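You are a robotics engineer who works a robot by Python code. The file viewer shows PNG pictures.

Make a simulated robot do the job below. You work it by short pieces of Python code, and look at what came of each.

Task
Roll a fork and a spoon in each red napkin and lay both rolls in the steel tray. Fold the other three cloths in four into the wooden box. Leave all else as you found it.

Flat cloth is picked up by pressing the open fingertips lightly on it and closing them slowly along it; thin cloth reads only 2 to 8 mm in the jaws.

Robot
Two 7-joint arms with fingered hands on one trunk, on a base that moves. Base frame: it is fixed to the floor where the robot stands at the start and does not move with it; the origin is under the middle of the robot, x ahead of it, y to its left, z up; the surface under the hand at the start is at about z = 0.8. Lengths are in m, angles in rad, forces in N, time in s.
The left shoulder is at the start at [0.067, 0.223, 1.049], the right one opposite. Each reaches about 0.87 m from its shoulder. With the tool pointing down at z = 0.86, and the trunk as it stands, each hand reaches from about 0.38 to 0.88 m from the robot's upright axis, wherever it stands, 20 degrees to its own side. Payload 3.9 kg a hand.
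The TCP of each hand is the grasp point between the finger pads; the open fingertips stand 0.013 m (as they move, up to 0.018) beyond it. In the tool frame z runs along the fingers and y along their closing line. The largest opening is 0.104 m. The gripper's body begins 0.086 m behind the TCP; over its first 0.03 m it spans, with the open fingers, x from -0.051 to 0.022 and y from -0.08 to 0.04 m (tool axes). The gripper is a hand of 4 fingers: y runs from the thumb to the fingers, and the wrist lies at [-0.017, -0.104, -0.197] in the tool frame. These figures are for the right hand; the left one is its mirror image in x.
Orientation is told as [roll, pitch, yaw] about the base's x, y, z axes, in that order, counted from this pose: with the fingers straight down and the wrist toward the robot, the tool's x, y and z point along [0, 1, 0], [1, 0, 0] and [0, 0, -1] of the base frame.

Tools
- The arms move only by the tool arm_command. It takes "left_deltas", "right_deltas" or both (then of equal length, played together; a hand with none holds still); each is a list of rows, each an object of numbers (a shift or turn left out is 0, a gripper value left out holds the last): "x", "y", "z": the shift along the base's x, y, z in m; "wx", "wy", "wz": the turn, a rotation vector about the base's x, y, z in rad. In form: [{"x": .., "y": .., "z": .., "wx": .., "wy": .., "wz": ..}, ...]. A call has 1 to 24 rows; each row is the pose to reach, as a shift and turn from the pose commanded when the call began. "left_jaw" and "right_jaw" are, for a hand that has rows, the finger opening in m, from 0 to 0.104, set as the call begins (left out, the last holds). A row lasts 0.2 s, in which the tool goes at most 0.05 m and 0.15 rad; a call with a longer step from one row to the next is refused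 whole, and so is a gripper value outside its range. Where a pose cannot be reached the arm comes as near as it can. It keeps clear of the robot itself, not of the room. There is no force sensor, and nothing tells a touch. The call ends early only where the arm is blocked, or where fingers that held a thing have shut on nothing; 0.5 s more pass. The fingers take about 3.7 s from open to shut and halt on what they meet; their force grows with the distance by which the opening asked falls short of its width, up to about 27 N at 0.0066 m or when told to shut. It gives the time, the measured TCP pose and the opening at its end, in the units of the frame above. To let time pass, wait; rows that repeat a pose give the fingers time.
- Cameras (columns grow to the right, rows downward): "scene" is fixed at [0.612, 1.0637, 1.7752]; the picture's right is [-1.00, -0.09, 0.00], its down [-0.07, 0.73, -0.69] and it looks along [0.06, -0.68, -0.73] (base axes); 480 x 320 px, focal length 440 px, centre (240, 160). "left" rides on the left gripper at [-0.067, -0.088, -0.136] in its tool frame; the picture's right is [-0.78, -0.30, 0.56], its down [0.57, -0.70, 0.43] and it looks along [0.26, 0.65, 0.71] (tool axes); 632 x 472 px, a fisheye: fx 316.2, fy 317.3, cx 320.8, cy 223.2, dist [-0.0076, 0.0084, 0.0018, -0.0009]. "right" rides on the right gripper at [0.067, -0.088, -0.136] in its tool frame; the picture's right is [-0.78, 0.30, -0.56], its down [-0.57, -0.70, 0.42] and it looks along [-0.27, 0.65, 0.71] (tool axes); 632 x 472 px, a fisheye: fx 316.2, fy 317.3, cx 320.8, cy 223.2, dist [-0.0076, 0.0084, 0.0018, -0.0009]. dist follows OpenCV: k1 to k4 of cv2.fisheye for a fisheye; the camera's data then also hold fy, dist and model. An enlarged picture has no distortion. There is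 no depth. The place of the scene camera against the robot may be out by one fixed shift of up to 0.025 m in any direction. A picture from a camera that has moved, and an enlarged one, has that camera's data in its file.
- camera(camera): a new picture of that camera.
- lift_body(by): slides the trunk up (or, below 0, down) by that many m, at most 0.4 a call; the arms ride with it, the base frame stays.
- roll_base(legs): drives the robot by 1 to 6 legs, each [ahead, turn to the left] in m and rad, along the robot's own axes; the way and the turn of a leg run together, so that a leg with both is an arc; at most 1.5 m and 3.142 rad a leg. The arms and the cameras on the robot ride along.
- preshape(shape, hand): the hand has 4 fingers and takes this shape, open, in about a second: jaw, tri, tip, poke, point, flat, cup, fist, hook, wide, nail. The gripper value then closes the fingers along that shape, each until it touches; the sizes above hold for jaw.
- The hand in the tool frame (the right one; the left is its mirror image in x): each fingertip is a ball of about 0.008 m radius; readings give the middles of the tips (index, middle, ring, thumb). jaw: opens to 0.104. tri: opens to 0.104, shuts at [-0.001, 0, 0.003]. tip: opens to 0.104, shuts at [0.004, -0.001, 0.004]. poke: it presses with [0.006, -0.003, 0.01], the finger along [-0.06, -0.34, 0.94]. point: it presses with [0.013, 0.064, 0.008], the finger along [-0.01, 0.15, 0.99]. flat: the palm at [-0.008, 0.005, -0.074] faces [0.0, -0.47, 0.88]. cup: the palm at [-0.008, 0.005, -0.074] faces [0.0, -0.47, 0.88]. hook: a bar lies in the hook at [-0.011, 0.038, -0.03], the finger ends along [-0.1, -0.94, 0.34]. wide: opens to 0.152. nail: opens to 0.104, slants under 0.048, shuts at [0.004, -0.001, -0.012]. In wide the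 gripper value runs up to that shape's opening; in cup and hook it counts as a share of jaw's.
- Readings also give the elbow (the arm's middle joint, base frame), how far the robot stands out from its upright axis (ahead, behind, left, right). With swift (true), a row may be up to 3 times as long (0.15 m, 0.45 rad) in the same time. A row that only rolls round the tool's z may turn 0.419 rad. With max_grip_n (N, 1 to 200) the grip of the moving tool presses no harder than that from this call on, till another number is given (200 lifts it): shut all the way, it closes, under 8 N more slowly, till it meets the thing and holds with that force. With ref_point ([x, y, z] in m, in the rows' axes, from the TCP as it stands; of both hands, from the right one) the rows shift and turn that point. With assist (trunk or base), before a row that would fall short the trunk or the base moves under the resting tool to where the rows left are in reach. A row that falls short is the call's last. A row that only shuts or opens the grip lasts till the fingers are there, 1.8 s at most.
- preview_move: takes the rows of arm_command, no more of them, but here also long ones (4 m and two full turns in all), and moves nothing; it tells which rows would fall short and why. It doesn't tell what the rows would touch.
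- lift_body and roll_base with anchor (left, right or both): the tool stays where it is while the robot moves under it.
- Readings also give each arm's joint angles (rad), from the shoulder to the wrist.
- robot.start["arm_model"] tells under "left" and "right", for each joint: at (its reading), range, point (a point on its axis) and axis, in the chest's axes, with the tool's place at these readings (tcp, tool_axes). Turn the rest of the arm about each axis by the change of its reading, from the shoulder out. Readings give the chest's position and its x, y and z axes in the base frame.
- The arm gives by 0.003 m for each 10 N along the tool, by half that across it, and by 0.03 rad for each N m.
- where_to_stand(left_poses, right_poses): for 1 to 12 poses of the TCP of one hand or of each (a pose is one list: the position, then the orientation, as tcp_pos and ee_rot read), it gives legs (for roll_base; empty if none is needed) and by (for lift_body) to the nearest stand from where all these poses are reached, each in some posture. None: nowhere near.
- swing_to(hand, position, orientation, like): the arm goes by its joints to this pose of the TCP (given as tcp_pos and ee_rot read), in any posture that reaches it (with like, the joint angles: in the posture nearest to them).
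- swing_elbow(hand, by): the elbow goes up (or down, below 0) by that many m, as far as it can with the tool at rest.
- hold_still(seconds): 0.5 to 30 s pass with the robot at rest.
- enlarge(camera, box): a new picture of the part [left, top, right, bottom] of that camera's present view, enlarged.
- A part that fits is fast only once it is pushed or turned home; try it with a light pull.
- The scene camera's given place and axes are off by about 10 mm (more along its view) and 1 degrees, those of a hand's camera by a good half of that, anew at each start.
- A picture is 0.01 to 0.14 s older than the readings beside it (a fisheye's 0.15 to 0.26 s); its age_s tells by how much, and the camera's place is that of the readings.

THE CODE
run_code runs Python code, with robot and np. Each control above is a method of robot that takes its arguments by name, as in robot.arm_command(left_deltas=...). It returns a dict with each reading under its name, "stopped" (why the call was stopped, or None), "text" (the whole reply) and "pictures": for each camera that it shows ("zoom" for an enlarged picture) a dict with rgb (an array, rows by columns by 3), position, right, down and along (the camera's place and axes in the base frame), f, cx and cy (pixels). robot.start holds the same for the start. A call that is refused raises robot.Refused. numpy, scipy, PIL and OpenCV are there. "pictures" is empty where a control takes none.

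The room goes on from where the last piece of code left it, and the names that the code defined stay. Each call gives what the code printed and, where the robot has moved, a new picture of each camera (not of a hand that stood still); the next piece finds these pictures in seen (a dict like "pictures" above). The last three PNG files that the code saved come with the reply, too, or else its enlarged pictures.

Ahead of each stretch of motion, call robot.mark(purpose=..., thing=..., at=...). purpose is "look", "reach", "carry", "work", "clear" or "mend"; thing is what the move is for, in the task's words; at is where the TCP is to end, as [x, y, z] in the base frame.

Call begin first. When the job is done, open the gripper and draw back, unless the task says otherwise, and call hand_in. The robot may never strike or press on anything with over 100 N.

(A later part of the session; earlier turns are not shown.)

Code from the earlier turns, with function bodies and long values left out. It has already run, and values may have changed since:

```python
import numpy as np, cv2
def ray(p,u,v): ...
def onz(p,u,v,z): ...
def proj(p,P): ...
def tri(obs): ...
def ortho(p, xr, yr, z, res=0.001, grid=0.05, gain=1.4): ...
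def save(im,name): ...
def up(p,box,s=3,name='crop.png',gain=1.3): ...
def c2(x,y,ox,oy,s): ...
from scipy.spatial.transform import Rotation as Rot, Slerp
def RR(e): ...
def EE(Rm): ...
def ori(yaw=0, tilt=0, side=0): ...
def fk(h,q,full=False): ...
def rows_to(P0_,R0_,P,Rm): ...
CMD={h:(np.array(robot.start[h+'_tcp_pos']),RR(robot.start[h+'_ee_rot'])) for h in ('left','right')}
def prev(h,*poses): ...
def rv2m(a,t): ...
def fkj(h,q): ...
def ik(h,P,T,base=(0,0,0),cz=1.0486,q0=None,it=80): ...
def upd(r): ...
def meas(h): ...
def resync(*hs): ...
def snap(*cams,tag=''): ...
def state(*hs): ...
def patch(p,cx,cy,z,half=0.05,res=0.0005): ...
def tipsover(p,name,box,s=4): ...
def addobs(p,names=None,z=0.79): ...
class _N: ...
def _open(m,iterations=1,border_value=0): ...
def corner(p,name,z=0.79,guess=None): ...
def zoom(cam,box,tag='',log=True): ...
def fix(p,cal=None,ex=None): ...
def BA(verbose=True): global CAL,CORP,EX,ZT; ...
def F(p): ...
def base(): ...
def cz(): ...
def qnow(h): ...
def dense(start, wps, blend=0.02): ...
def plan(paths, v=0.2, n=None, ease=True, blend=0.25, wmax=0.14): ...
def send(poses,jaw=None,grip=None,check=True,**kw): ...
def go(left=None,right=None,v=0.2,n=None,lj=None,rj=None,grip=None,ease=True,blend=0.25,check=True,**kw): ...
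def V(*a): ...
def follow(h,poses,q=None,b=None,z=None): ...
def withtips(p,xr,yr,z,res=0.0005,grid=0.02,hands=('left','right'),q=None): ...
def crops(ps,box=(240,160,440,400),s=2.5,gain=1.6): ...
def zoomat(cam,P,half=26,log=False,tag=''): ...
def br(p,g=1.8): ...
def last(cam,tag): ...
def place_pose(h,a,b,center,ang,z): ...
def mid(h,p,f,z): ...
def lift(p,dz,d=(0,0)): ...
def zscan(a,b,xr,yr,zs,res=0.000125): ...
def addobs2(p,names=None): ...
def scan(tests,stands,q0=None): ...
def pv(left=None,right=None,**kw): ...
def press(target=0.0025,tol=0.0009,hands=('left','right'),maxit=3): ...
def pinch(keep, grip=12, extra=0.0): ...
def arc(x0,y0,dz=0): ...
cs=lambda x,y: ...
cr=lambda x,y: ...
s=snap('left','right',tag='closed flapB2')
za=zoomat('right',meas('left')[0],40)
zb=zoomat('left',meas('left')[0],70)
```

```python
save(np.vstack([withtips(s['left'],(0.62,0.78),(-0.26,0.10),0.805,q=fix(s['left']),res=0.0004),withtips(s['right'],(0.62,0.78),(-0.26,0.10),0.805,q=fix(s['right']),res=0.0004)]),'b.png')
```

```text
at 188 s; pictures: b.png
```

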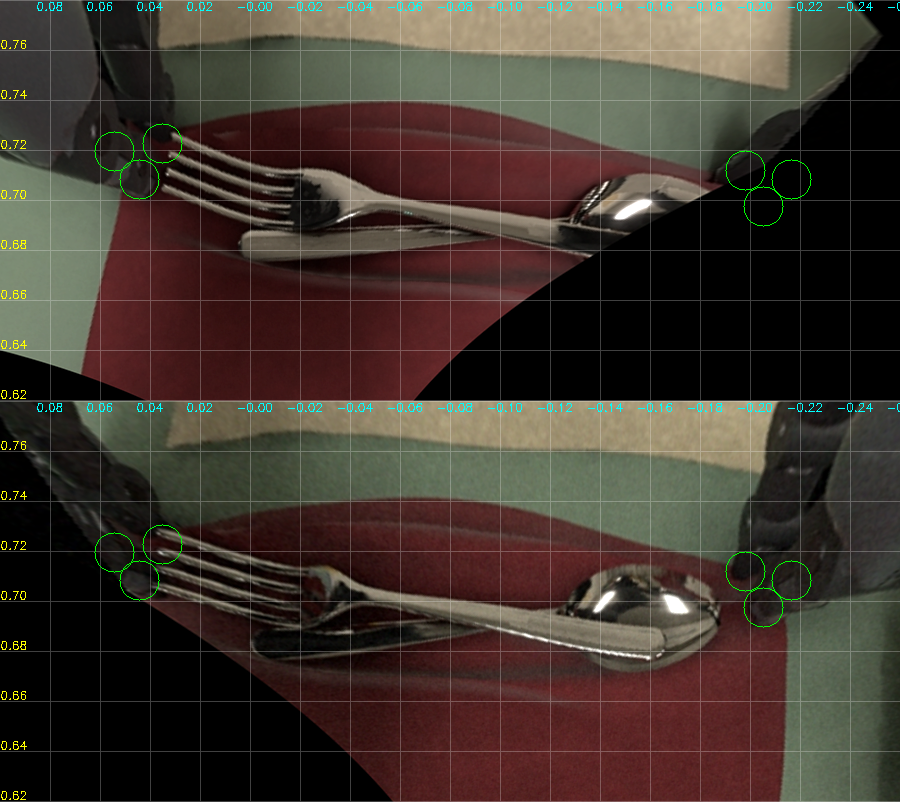

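```python
robot.mark(purpose='work',thing='right red napkin: turn the far edge over fork and spoon',at=[0.605,0.05,0.82])
go(left=[(V(0.724,0.048,0.822),ori(-3,2)),(V(0.712,0.049,0.843),ori(-3,10))],right=[(V(0.713,-0.209,0.824),ori(-3,2)),(V(0.70,-0.208,0.844),ori(-3,10))],v=0.025,lj=0,rj=0,grip=20)
state()
s=snap('left','right',tag='apex flapB')
save(np.vstack([withtips(s['left'],(0.60,0.76),(-0.26,0.10),0.805,q=fix(s['left']),res=0.0004),withtips(s['right'],(0.60,0.76),(-0.26,0.10),0.805,q=fix(s['right']),res=0.0004)]),'b.png')
```

```text
t 190.2 stopped None base [0.0888, 0.0263, -0.152] chest z 1.2082
left pos [0.7115, 0.0487, 0.8427] err [-0.0005 -0.0003 -0.0003] rot [0.002, -0.173, -0.054] gap 0.0 q [0.342, 0.426, -0.686, 1.735, -0.112, -1.203, 0.984] elb [0.3291, 0.31, 0.9621]
   tips [[-0.0073, 0.0073, 0.0055], [0.0103, -0.0053, 0.0019], [0.029, -0.0051, -0.0645], [0.0007, -0.0061, 0.0032]]
right pos [0.7003, -0.2071, 0.8437] err [ 0.0003  0.0009 -0.0003] rot [0.0, -0.176, -0.056] gap 0.0 q [0.55, 0.749, -0.911, 1.717, 0.199, -0.956, 1.049] elb [0.2621, -0.393, 1.03]
   tips [[0.0066, 0.0031, 0.0041], [-0.0111, 0.0013, 0.005], [-0.0295, -0.0037, -0.065], [-0.0005, -0.009, 0.004]]
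at 190 s; pictures: scene, right, left, b.png
```

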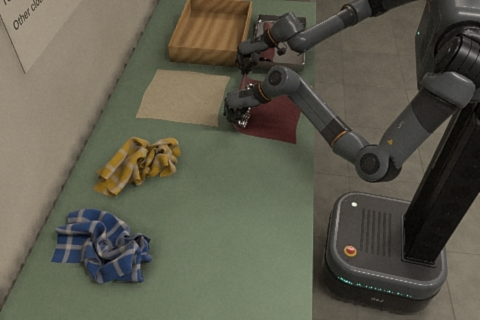

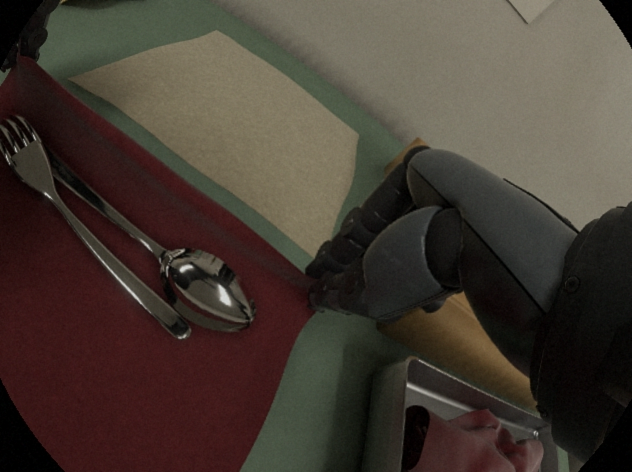

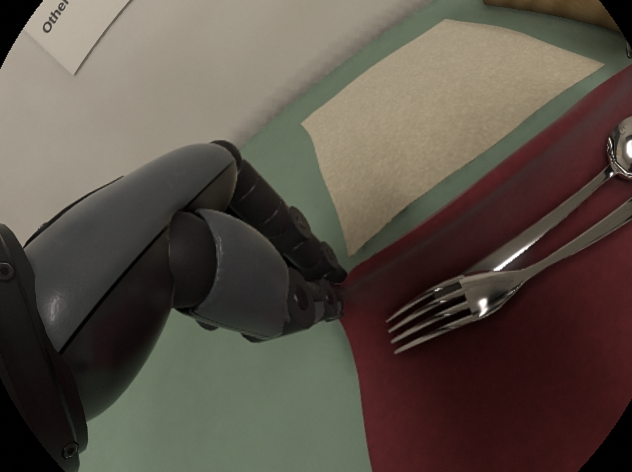

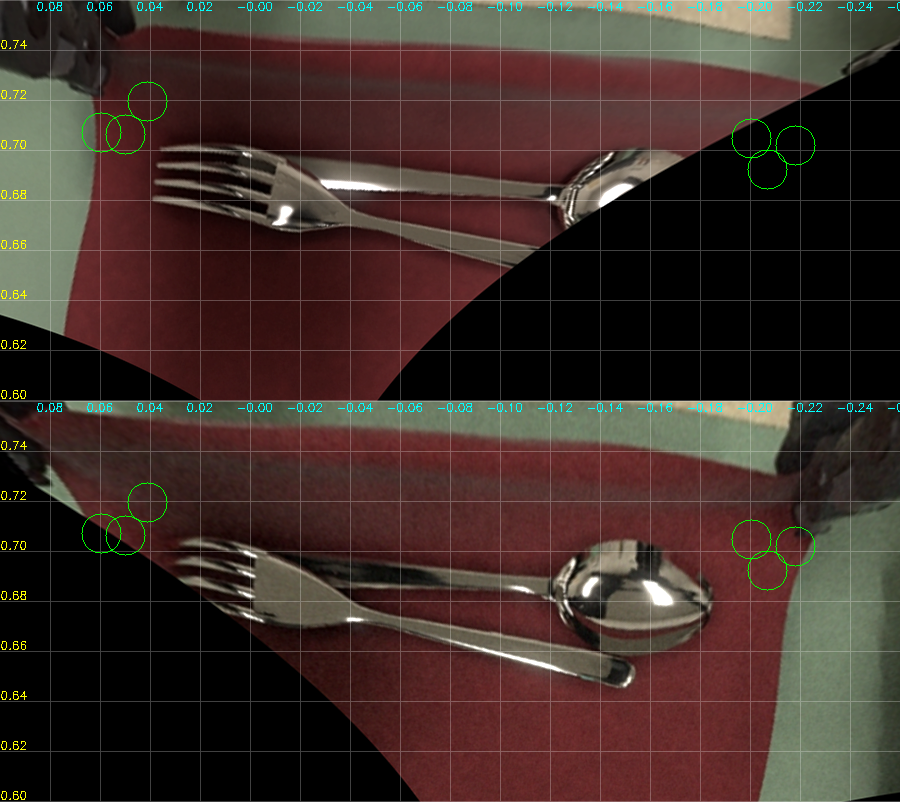

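```python
go(left=[(V(0.682,0.05,0.846),ori(-3,20)),(V(0.645,0.052,0.836),ori(-3,28))],right=[(V(0.67,-0.206,0.846),ori(-3,20)),(V(0.631,-0.203,0.837),ori(-3,28))],v=0.035)
state()
s=snap('left','right','scene',tag='mid flapB')
z=zoom('scene',[215,65,330,142],log=False)
save(np.vstack([withtips(s['left'],(0.56,0.72),(-0.26,0.10),0.805,q=fix(s['left']),res=0.0005),withtips(s['right'],(0.56,0.72),(-0.26,0.10),0.805,q=fix(s['right']),res=0.0005),withtips(z,(0.45,0.72),(-0.26,0.10),0.80,q=fix(z),res=0.0005)]),'b.png')
```

```text
t 193.1 stopped None base [0.0888, 0.0263, -0.152] chest z 1.2077
left pos [0.6453, 0.0512, 0.8356] err [ 0.0003 -0.0008 -0.0004] rot [0.0, -0.487, -0.052] gap 0.0 q [0.052, 0.487, -0.798, 1.869, -0.691, -1.007, 1.306] elb [0.2449, 0.345, 0.9439]
   tips [[-0.0073, 0.0073, 0.0055], [0.0103, -0.0053, 0.0019], [0.029, -0.0051, -0.0645], [0.0007, -0.0061, 0.0032]]
right pos [0.631, -0.2021, 0.8374] err [0.     0.0009 0.0004] rot [0.002, -0.49, -0.055] gap 0.0 q [0.157, 0.771, -0.833, 1.878, -0.501, -0.764, 1.37] elb [0.1581, -0.397, 0.9909]
   tips [[0.0066, 0.0031, 0.0041], [-0.0118, 0.001, 0.0032], [-0.0295, -0.0037, -0.065], [-0.0009, -0.0084, 0.0043]]
at 193 s; pictures: scene, right, left, b.png
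```

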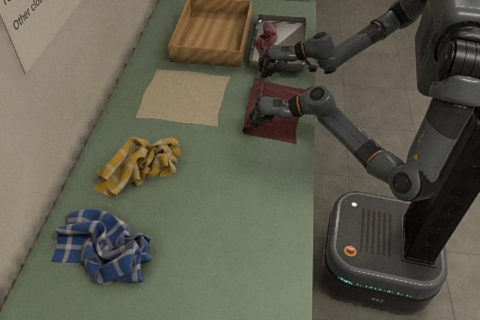

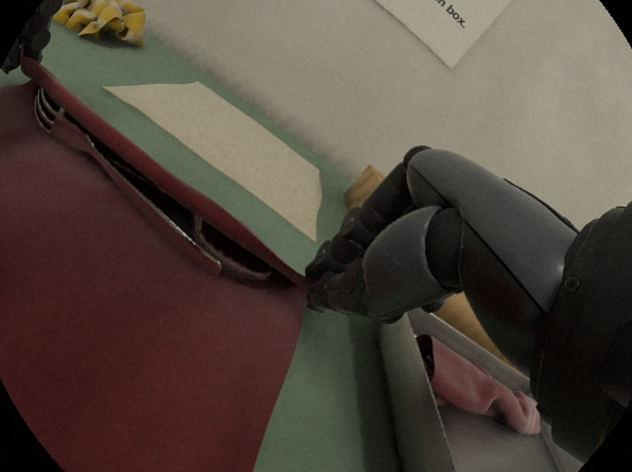

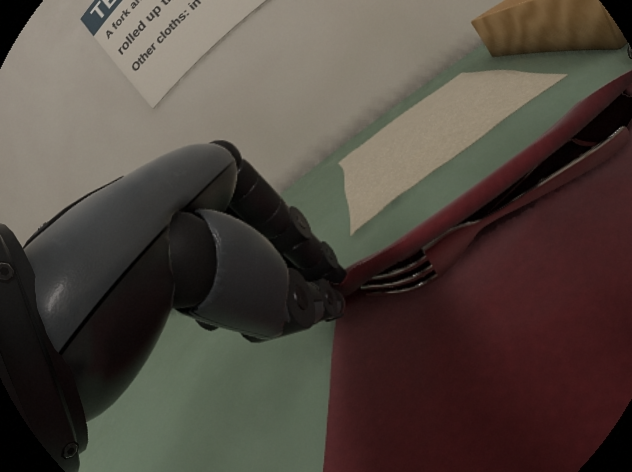

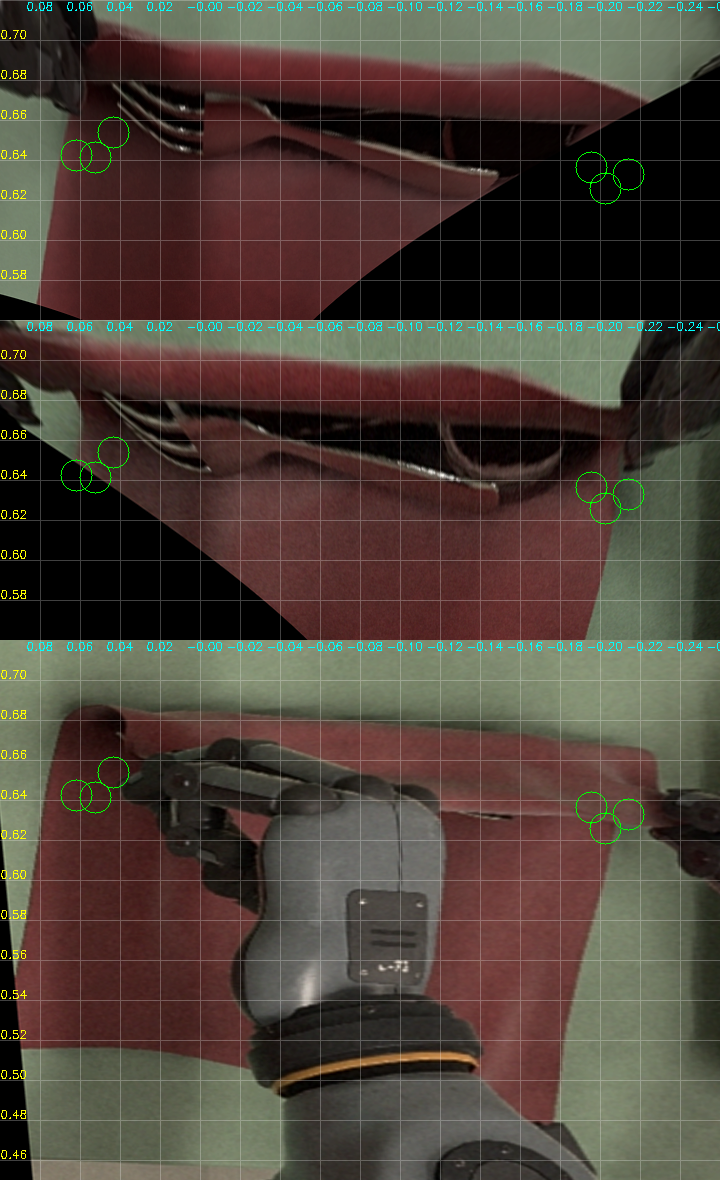

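```python
go(left=(V(0.639,0.054,0.825),ori(-4,30)),right=(V(0.62,-0.202,0.824),ori(-4,30)),v=0.04)
robot.mark(purpose='clear',thing='right red napkin',at=[0.62,0.07,0.86])
go(left=CMD['left'],right=CMD['right'],n=1,lj=0.018,rj=0.018)
go(left=[(V(0.623,0.072,0.83),ori(-6,25)),(V(0.60,0.08,0.865),ori(-15,8))],right=[(V(0.604,-0.219,0.83),ori(-2,25)),(V(0.585,-0.205,0.865),ori(8,8))],v=[0.06,0.1])
s=snap('left','right',tag='after flapB')
save(np.vstack([withtips(s['left'],(0.46,0.72),(-0.26,0.14),0.80,q=fix(s['left']),res=0.0005),withtips(s['right'],(0.46,0.72),(-0.26,0.14),0.80,q=fix(s['right']),res=0.0005)]),'b.png')
pv(left=[(V(0.53,0.078,0.84),ori(-52)),(V(0.53,0.078,0.807),ori(-52)),(V(0.65,0.06,0.91),ori(-52)),(V(0.74,0.05,0.82),ori(-52))],
   right=[(V(0.50,-0.157,0.84),ori(38)),(V(0.50,-0.157,0.809),ori(38)),(V(0.63,-0.185,0.93),ori(38)),(V(0.74,-0.195,0.82),ori(38))],v=0.1)
```

```text
25 every row is in reach
at 197 s; pictures: scene, right, left, b.png
```

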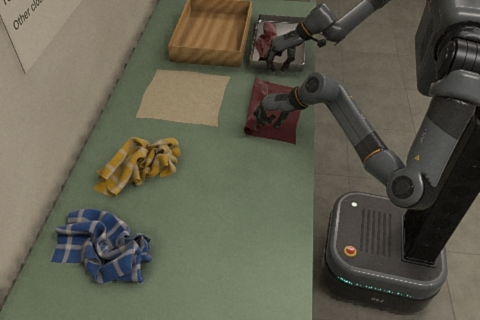

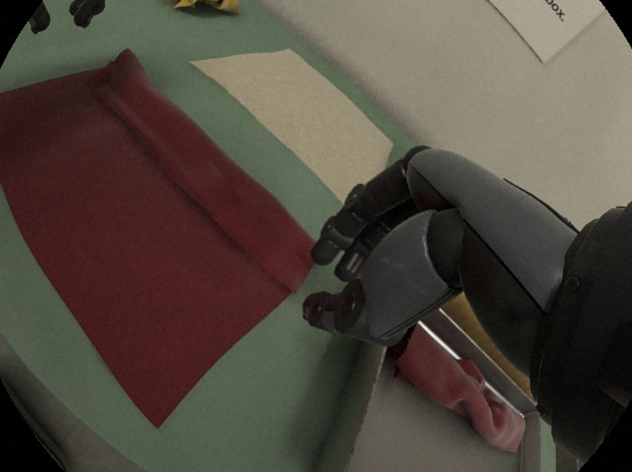

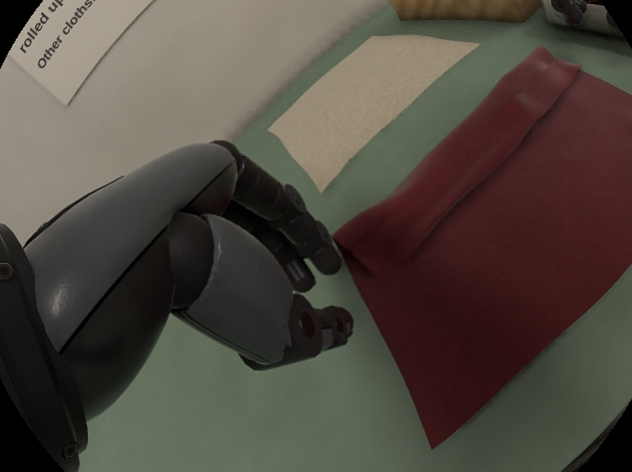

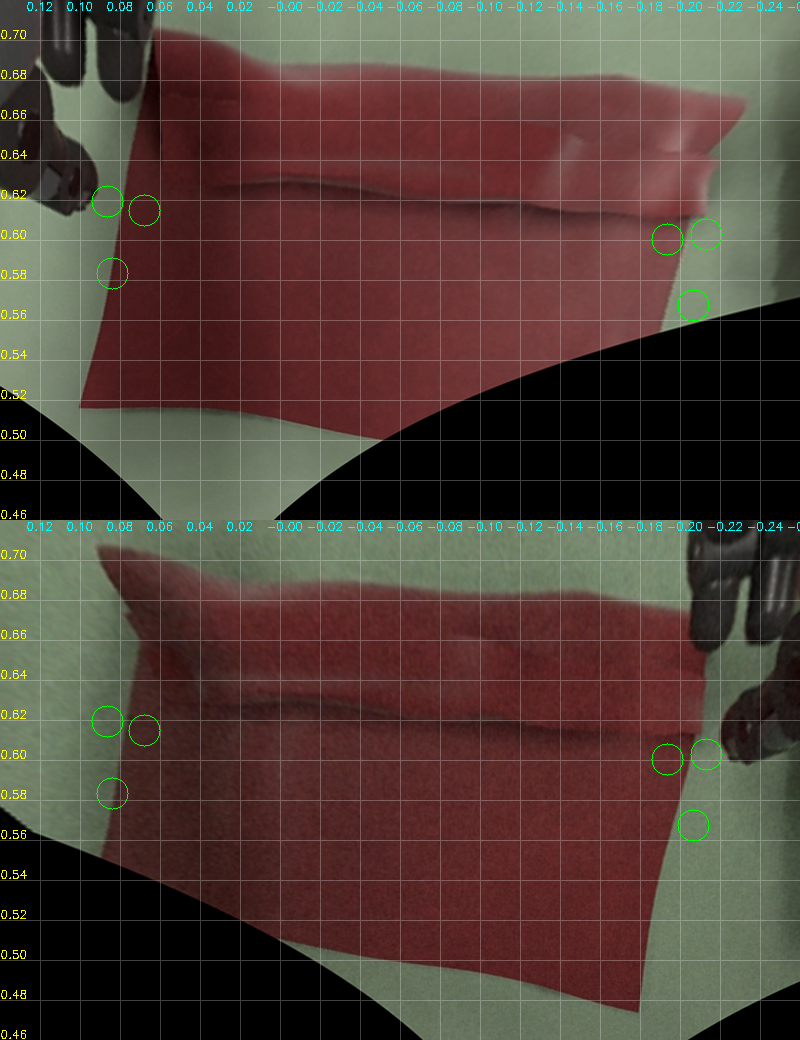

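```python
def oriw(yaw,pitch):  # yaw in deg, then turn about base y (deg; >0 wrist goes forward, fingers point back)
    return Rot.from_euler('y',pitch,degrees=True).as_matrix()@ori(yaw)
pv(left=[(V(0.529,0.063,0.84),ori(-92)),(V(0.529,0.063,0.807),ori(-92)),(V(0.64,0.045,0.91),oriw(-95,15)),(V(0.73,0.04,0.82),oriw(-95,35))],
   right=[(V(0.495,-0.148,0.84),ori(79)),(V(0.495,-0.148,0.809),ori(79)),(V(0.62,-0.17,0.93),oriw(83,15)),(V(0.73,-0.18,0.82),oriw(83,35))],v=0.1)
robot.mark(purpose='reach',thing='near corners of the right red napkin',at=[0.529,0.063,0.807])
go(left=[(V(0.535,0.068,0.86),ori(-80)),(V(0.529,0.063,0.835),ori(-92))],right=[(V(0.50,-0.155,0.86),ori(68)),(V(0.495,-0.148,0.835),ori(79))],lj=0.036,rj=0.036)
state()
s=snap('left','right',tag='pre nearB')
save(np.hstack([withtips(s['left'],(0.46,0.62),(-0.02,0.14),ZT,q=fix(s['left']),res=0.0004),withtips(s['right'],(0.44,0.60),(-0.22,-0.06),ZT,q=fix(s['right']),res=0.0004)]),'b.png')
```

```text
29 left hand would fall short: row 22, 23, 24 (row 22: the arm is stretched; short by 0.022 m and 0.052 rad; no clear posture reaches the last pose from here; it does with the base 0.1 m ahead and 0.0 to the left and the trunk moved by -0.15; with assist the robot looks for a place from which the rows are in reach)
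right hand would fall short: row 21, 22, 23, 24 (row 21: the arm is stretched; short by 0.012 m and 0.017 rad; no clear posture reaches the last pose from here; it does with the base 0.2 m ahead and 0.0 to the left; with assist the robot looks for a place from which the rows are in reach)
t 199.9 stopped None base [0.0888, 0.0263, -0.152] chest z 1.2083
left pos [0.5289, 0.0621, 0.8357] err [-0.0001 -0.0009  0.0007] rot [0.002, -0.005, -1.607] gap 0.0356 q [0.478, 1.114, -0.888, 2.18, 1.342, -0.897, -0.517] elb [0.3509, 0.4531, 1.0939]
   tips [[-0.009, 0.0257, 0.0035], [0.0106, 0.0254, 0.0041], [0.0304, -0.007, -0.0535], [0.0001, -0.0265, 0.0034]]
right pos [0.4951, -0.1466, 0.8352] err [0.0001 0.0014 0.0002] rot [0.0, 0.0, 1.382] gap 0.036 q [0.855, 1.248, -1.281, 2.169, 1.557, -0.693, -0.607] elb [0.2479, -0.4691, 1.1651]
   tips [[0.0084, 0.0263, 0.0032], [-0.0106, 0.0253, 0.0048], [-0.0298, -0.0072, -0.0542], [0.0001, -0.0265, 0.0038]]
at 200 s; pictures: scene, right, left, b.png
```

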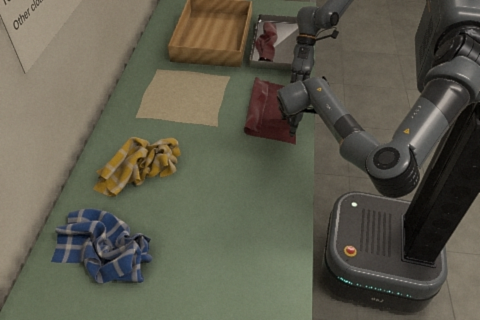

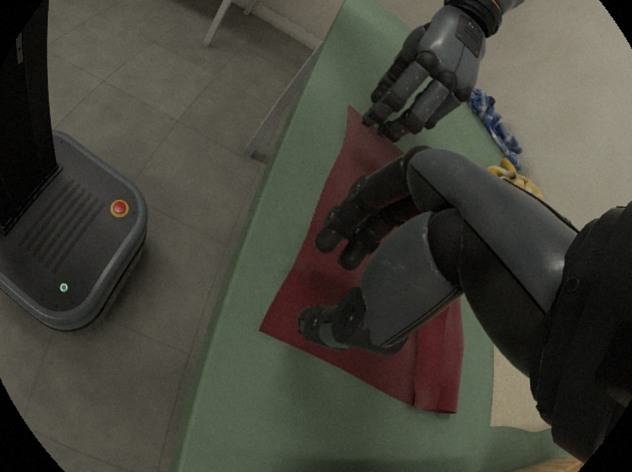

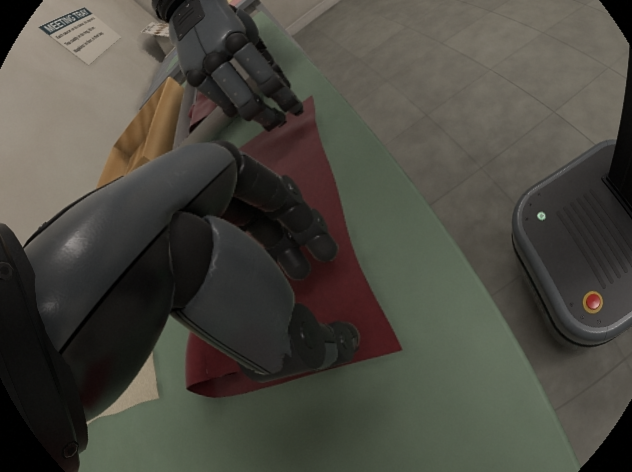

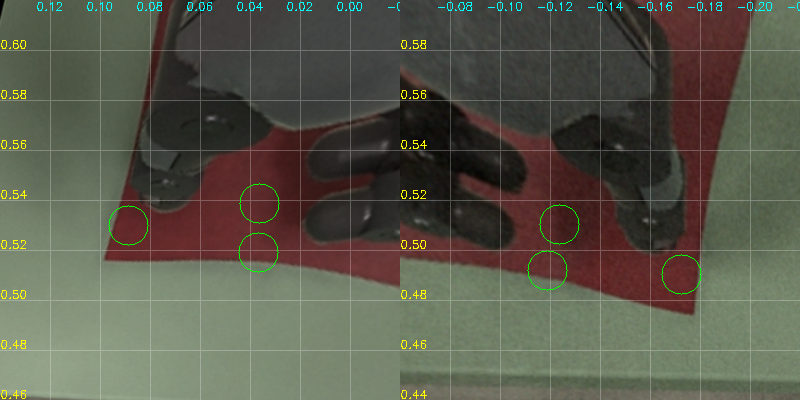

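```python
go(left=(V(0.531,0.060,0.807),ori(-92)),right=(V(0.497,-0.146,0.809),ori(79)),v=0.04)
press(target=0.003)
pinch({'left':1,'right':1})
s=snap('left','right',tag='closed nearB')
za=zoomat('right',meas('left')[0],60);zb=zoomat('left',meas('right')[0],60)
save(np.hstack([br(za,2.4),br(zb)]),'b.png')
```

```text
press {'left': (np.float64(0.8104), np.float64(0.0034)), 'right': (np.float64(0.8116), np.float64(0.0026))}
left index-thumb 0.0132 middle-thumb 0.0119 gap 0.0 pos [0.5298, 0.0422, 0.8111]
right index-thumb 0.0137 middle-thumb 0.0113 gap 0.0 pos [0.5002, -0.1282, 0.8128]
at 203 s; pictures: scene, right, left, b.png
```

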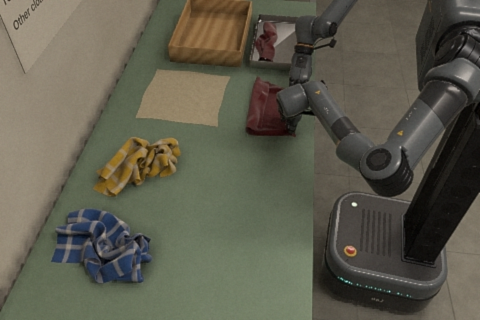

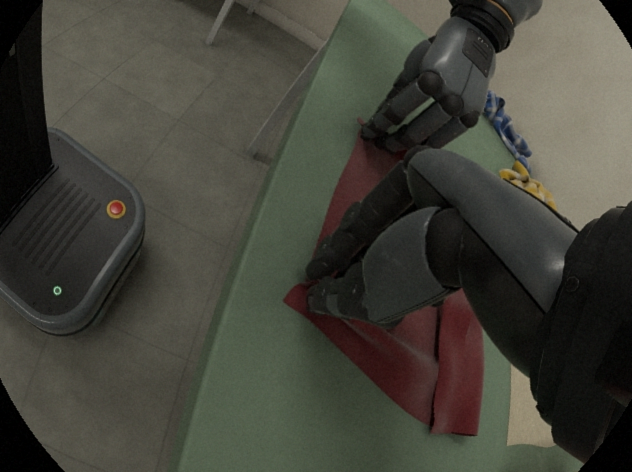

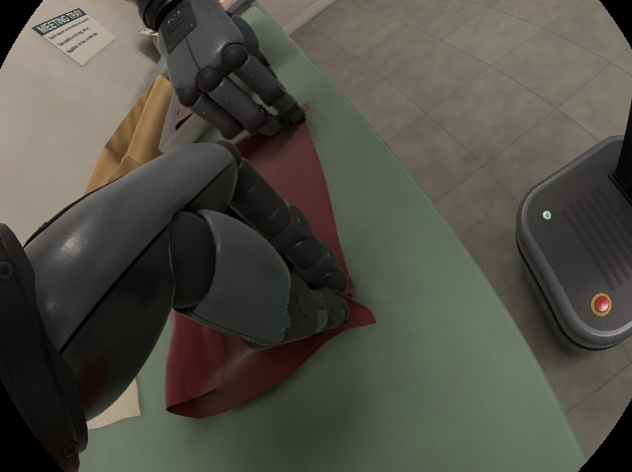

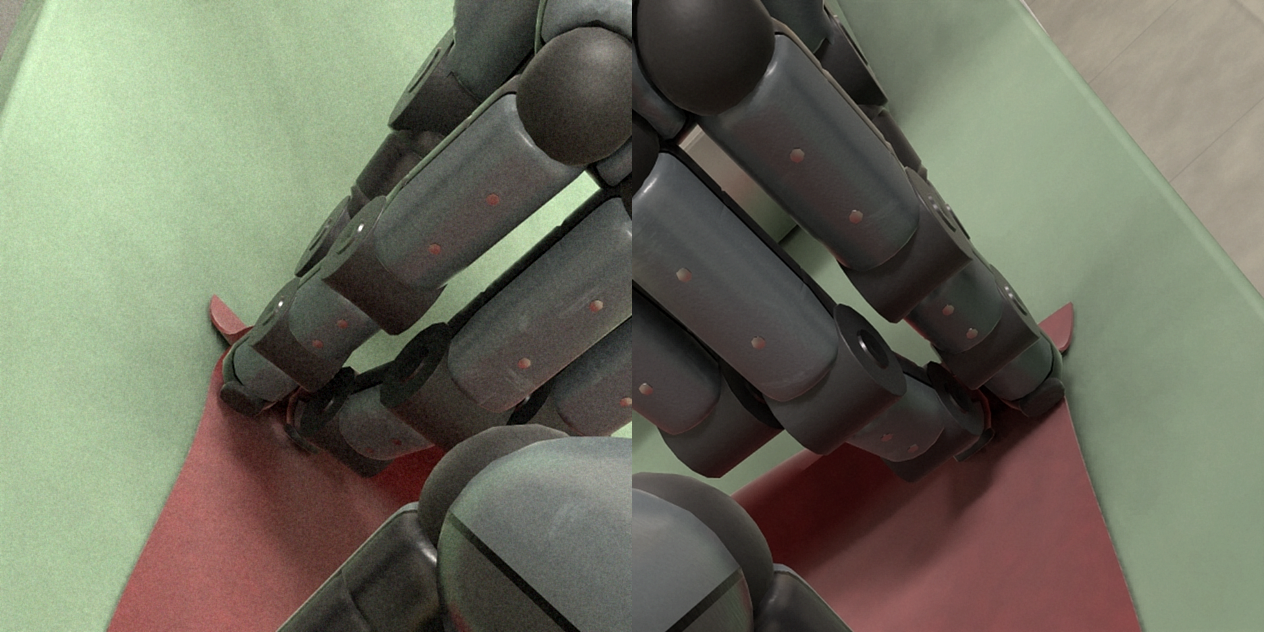

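```python
robot.mark(purpose='work',thing='right red napkin: wrap the long side over the bundle',at=[0.706,0.016,0.822])
go(left=[(V(0.548,0.041,0.84),ori(-93)),(V(0.595,0.031,0.876),oriw(-94,4)),(V(0.644,0.022,0.899),oriw(-95,10))],
   right=[(V(0.518,-0.134,0.843),ori(80)),(V(0.572,-0.146,0.886),oriw(82,4)),(V(0.628,-0.156,0.915),oriw(84,10))],v=0.05,lj=0,rj=0,grip=18)
state()
s=snap('left','right',tag='apex nearB')
z=zoomat('scene',V(0.64,-0.07,0.83),50);save(br(z,1.6),'a.png')
save(np.vstack([withtips(s['left'],(0.56,0.72),(-0.26,0.10),0.805,q=fix(s['left']),res=0.0005),withtips(s['right'],(0.56,0.72),(-0.26,0.10),0.805,q=fix(s['right']),res=0.0005)]),'b.png')
```

```text
t 207.7 stopped None base [0.0888, 0.0263, -0.152] chest z 1.2082
left pos [0.644, 0.0217, 0.8992] err [ 0.     -0.0003  0.0002] rot [-0.171, -0.014, -1.653] gap 0.0 q [0.855, 0.808, -0.82, 1.607, 1.705, -1.258, -0.702] elb [0.44, 0.359, 1.1]
   tips [[-0.0076, 0.0032, 0.0042], [0.0106, 0.0006, 0.0033], [0.0301, -0.0045, -0.0641], [0.0018, -0.01, 0.0037]]
right pos [0.628, -0.1553, 0.9149] err [ 0.      0.0007 -0.0001] rot [0.169, 0.019, 1.471] gap 0.0 q [1.122, 0.885, -1.107, 1.494, 1.981, -1.223, -0.89] elb [0.3489, -0.3998, 1.1661]
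   tips [[0.007, 0.003, 0.0034], [-0.011, 0.0008, 0.0043], [-0.0305, -0.0047, -0.0642], [-0.0014, -0.0102, 0.0042]]
at 208 s; pictures: scene, right, left, a.png, b.png
```

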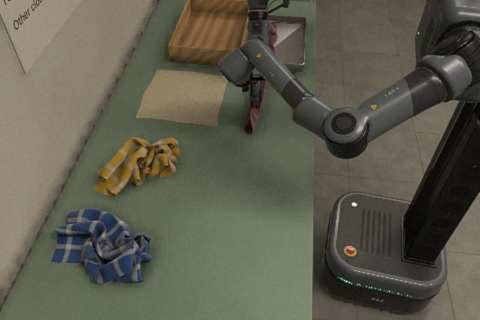

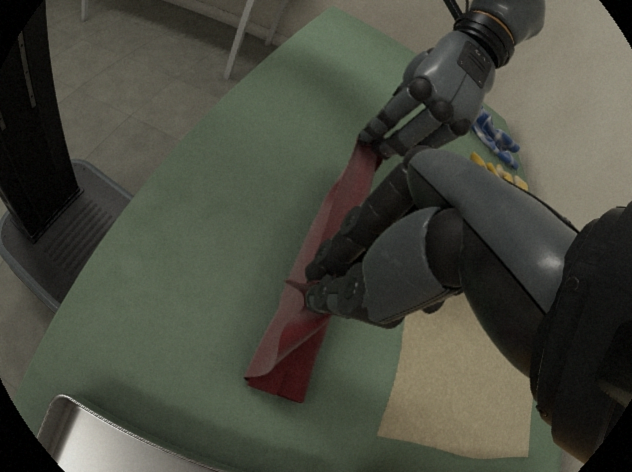

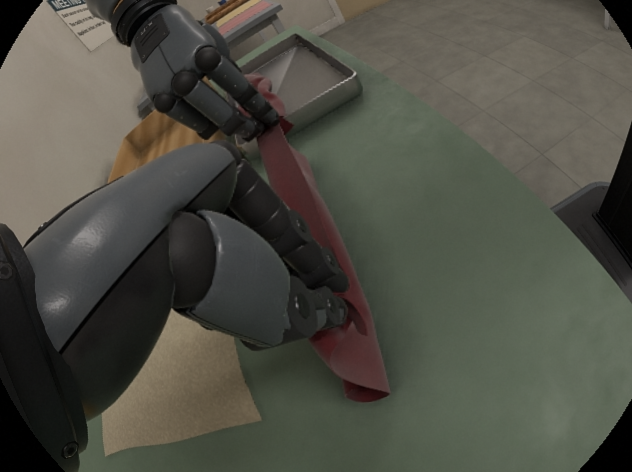

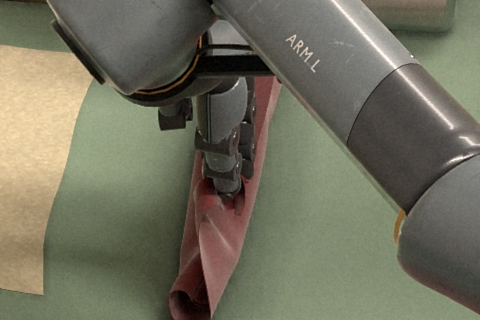

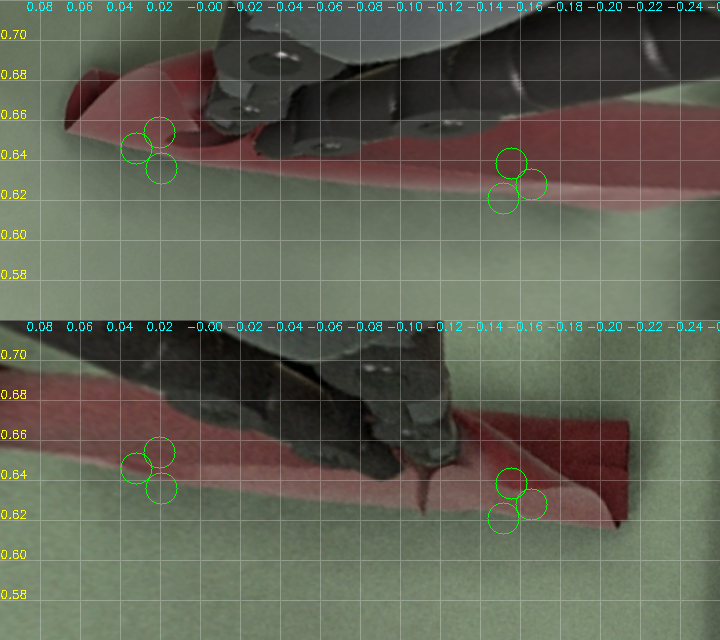

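```python
def arc2(x0,y0,r,yaw):
    pts=[]
    for th,k in ((62,1.0),(36,0.98),(16,0.93)):
        c=k*r*np.cos(np.radians(th));pts.append((V(x0+c,y0-0.06*c,0.82+k*r*np.sin(np.radians(th))),oriw(yaw,10)))
    pts.append((V(x0+0.88*r,y0-0.055*r,0.826),oriw(yaw,10)))
    return pts
go(left=arc2(0.647,0.022,0.078,-95),right=arc2(0.627,-0.156,0.094,84),v=0.05)
state()
s=snap('left','right',tag='over nearB')
z=zoomat('scene',V(0.67,-0.07,0.82),50);save(br(z,1.6),'a.png')
za=zoomat('right',meas('left')[0]+V(-0.02,-0.03,0),90);zb=zoomat('left',meas('right')[0]+V(-0.02,0.03,0),90)
save(np.hstack([br(za,2.4),br(zb)]),'b.png')
```

```text
t 214.0 stopped None base [0.0888, 0.0263, -0.152] chest z 1.2093
left pos [0.7151, 0.0173, 0.8257] err [-0.0005 -0.0004 -0.0003] rot [-0.171, -0.014, -1.654] gap 0.0 q [0.972, 0.517, -0.846, 0.993, 1.691, -1.285, -1.04] elb [0.465, 0.2729, 1.0909]
   tips [[-0.0076, 0.0032, 0.0042], [0.0106, 0.0006, 0.0033], [0.0301, -0.0045, -0.0641], [0.0018, -0.01, 0.0037]]
right pos [0.7096, -0.1606, 0.8262] err [-0.0001  0.0006  0.0002] rot [0.169, 0.019, 1.471] gap 0.0 q [1.194, 0.251, -0.784, 0.405, 1.642, -1.428, -1.377] elb [0.414, -0.239, 1.129]
   tips [[0.007, 0.003, 0.0034], [-0.011, 0.0008, 0.0043], [-0.0305, -0.0047, -0.0642], [-0.0014, -0.0102, 0.0042]]
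at 214 s; pictures: scene, right, left, a.png, b.png
```

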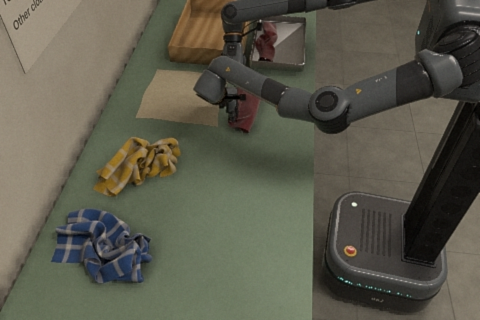

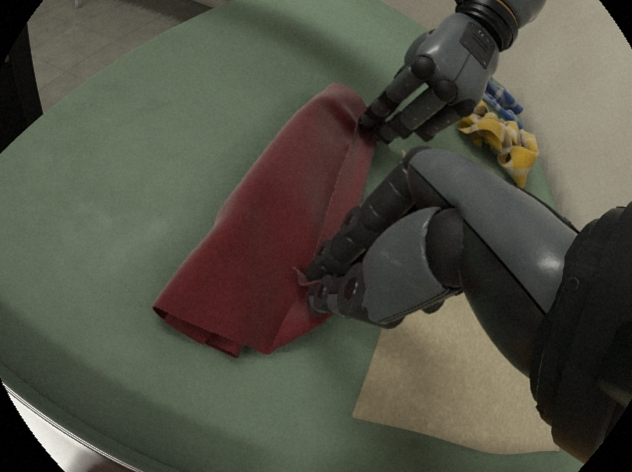

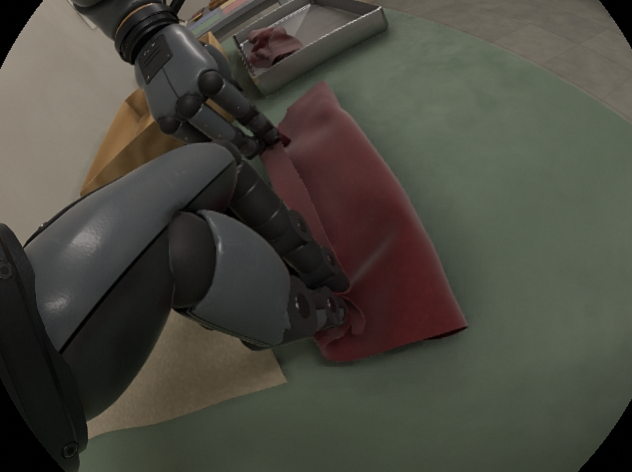

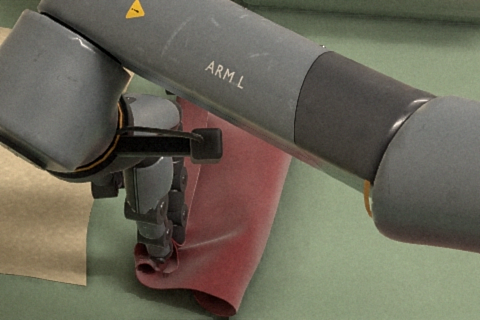

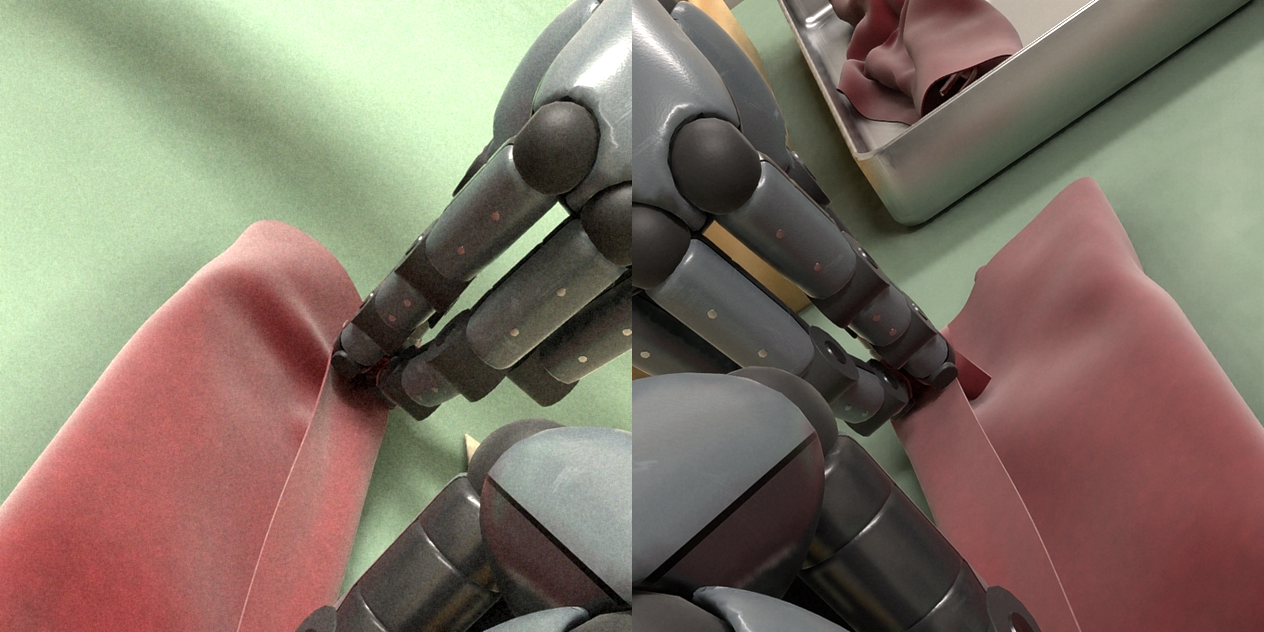

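```python
tests=[('left','flip',[0.715,0.017,0.85],oriw(-95,50)),('right','flip',[0.71,-0.16,0.85],oriw(84,50)),
('left','Bpick',[0.66,-0.005,0.812],ori(-20)),('right','Bpick',[0.645,-0.15,0.812],ori(10)),
('left','Apick',[0.63,-0.37,0.815],ori(-17)),('right','Apick',[0.628,-0.53,0.815],ori(13)),
('left','Ahang',[0.57,-0.37,0.88],ori(-17,-30)),('right','Ahang',[0.57,-0.53,0.88],ori(13,-30)),
('left','Alay',[0.645,-0.37,0.82],ori(-17,-10)),('right','Alay',[0.645,-0.53,0.82],ori(13,-10)),
('left','Blay',[0.53,-0.385,0.85],ori(-17,0)),('right','Blay',[0.53,-0.53,0.85],ori(13,0))]
scan(tests,[((0.14,0.015,-0.55),1.21),((0.17,0.005,-0.55),1.21),((0.19,-0.005,-0.6),1.21),((0.17,0.005,-0.7),1.17)])
```

```text
left    flip  | e0.000 m0.25 j4 0.9 el 0.57,1.08 | e0.000 m0.32 j4 1.2 el 0.58,1.07 | e0.000 m0.35 j4 1.3 el 0.59,1.07 | e0.000 m0.32 j4 1.4 el 0.58,1.04
right    flip  | e0.139 m0.18 j4 0.4 el 0.37,1.13 | e0.114 m0.17 j4 0.4 el 0.40,1.13 | e0.109 m0.17 j4 0.5 el 0.41,1.12 | e0.132 m0.15 j4 0.4 el 0.37,1.10
 left   Bpick  | e0.000 m0.30 j4 2.2 el 0.41,1.01 | e0.000 m0.23 j4 2.3 el 0.42,1.01 | e0.000 m0.16 j4 2.4 el 0.43,1.03 | e0.000 m0.06 j4 2.5 el 0.42,1.00
right   Bpick  | e0.000 m0.72 j4 1.6 el 0.24,1.01 | e0.000 m0.75 j4 1.7 el 0.25,0.99 | e0.000 m0.72 j4 1.8 el 0.25,0.99 | e0.000 m0.65 j4 1.7 el 0.25,0.99
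 left   Apick  | e0.000 m0.52 j4 1.2 el 0.50,1.03 | e0.000 m0.52 j4 1.3 el 0.52,1.01 | e0.000 m0.48 j4 1.4 el 0.53,0.99 | e0.000 m0.39 j4 1.5 el 0.53,0.95
right   Apick  | e0.000 m1.06 j4 1.1 el 0.21,1.07 | e0.000 m1.11 j4 1.3 el 0.20,1.06 | e0.000 m1.11 j4 1.4 el 0.19,1.06 | e0.000 m0.99 j4 1.2 el 0.20,1.04
 left   Ahang  | e0.000 m0.54 j4 1.2 el 0.56,1.13 | e0.000 m0.53 j4 1.4 el 0.59,1.14 | e0.000 m0.51 j4 1.5 el 0.63,1.13 | e0.000 m0.51 j4 1.6 el 0.64,1.13
right   Ahang  | e0.000 m0.64 j4 1.2 el 0.24,1.14 | e0.000 m0.65 j4 1.4 el 0.24,1.14 | e0.000 m0.65 j4 1.4 el 0.23,1.14 | e0.000 m0.60 j4 1.2 el 0.24,1.13
 left    Alay  | e0.000 m0.55 j4 1.1 el 0.52,1.06 | e0.000 m0.57 j4 1.3 el 0.55,1.05 | e0.000 m0.49 j4 1.4 el 0.57,1.03 | e0.000 m0.41 j4 1.5 el 0.58,1.00
right    Alay  | e0.000 m0.84 j4 0.9 el 0.26,1.09 | e0.000 m0.95 j4 1.1 el 0.25,1.08 | e0.000 m0.95 j4 1.2 el 0.25,1.08 | e0.000 m0.86 j4 1.0 el 0.25,1.07
 left    Blay  | e0.000 m0.40 j4 1.4 el 0.49,1.03 | e0.000 m0.33 j4 1.4 el 0.50,1.01 | e0.000 m0.27 j4 1.5 el 0.50,0.99 | e0.000 m0.18 j4 1.6 el 0.49,0.94
right    Blay  | e0.000 m0.88 j4 1.6 el 0.09,1.07 | e0.000 m0.75 j4 1.8 el 0.09,1.08 | e0.000 m0.71 j4 1.8 el 0.09,1.08 | e0.000 m0.82 j4 1.7 el 0.09,1.04
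at 214 s; pictures: none, as the robot has not moved
```

```python
upd(robot.roll_base(legs=[[0.06,0]],anchor='both')); state()
for pt in (45,38,30,22):
    PL=plan({'left':[(V(0.712,0.018,0.85),oriw(-95,pt))],'right':[(V(0.704,-0.16,0.856),oriw(84,pt))]},v=0.05)
    t=robot.preview_move(**{h+'_deltas':[rows_to(*CMD[h],*p) for p in PL[h]] for h in PL})['text']
    if 'short' not in t: break
print(pt)
send(PL)
za=zoomat('right',meas('left')[0]+V(-0.02,-0.03,0),90)
go(left=CMD['left'],right=CMD['right'],n=1,lj=0.02,rj=0.02)
s=snap('left','right',tag='released B')
zb=zoomat('right',V(0.70,-0.03,0.81),110);zc=zoomat('left',V(0.70,-0.1,0.81),110)
save(np.hstack([br(za,2.4),br(zb,2.4)]),'b.png')
z=zoomat('scene',V(0.67,-0.07,0.82),50);save(br(z,1.6),'a.png')
```

```text
t 219.8 stopped None base [0.1428, 0.0173, -0.152] chest z 1.2079
left pos [0.7146, 0.0174, 0.8261] err [-0.001  -0.0003  0.0001] rot [-0.169, -0.014, -1.653] gap 0.0 q [0.819, 0.71, -0.874, 1.421, 1.67, -1.199, -0.855] elb [0.496, 0.3291, 1.0759]
   tips [[-0.0076, 0.0032, 0.0042], [0.0106, 0.0006, 0.0033], [0.0301, -0.0045, -0.0641], [0.0018, -0.01, 0.0037]]
right pos [0.7091, -0.1605, 0.8263] err [-0.0006  0.0007  0.0003] rot [0.168, 0.021, 1.471] gap 0.0 q [0.888, 0.574, -0.824, 1.206, 1.628, -1.354, -1.018] elb [0.4111, -0.3519, 1.076]
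   tips [[0.007, 0.003, 0.0034], [-0.011, 0.0008, 0.0043], [-0.0305, -0.0047, -0.0642], [-0.0014, -0.0102, 0.0042]]
30
at 223 s; pictures: scene, right, left, b.png, a.png
```

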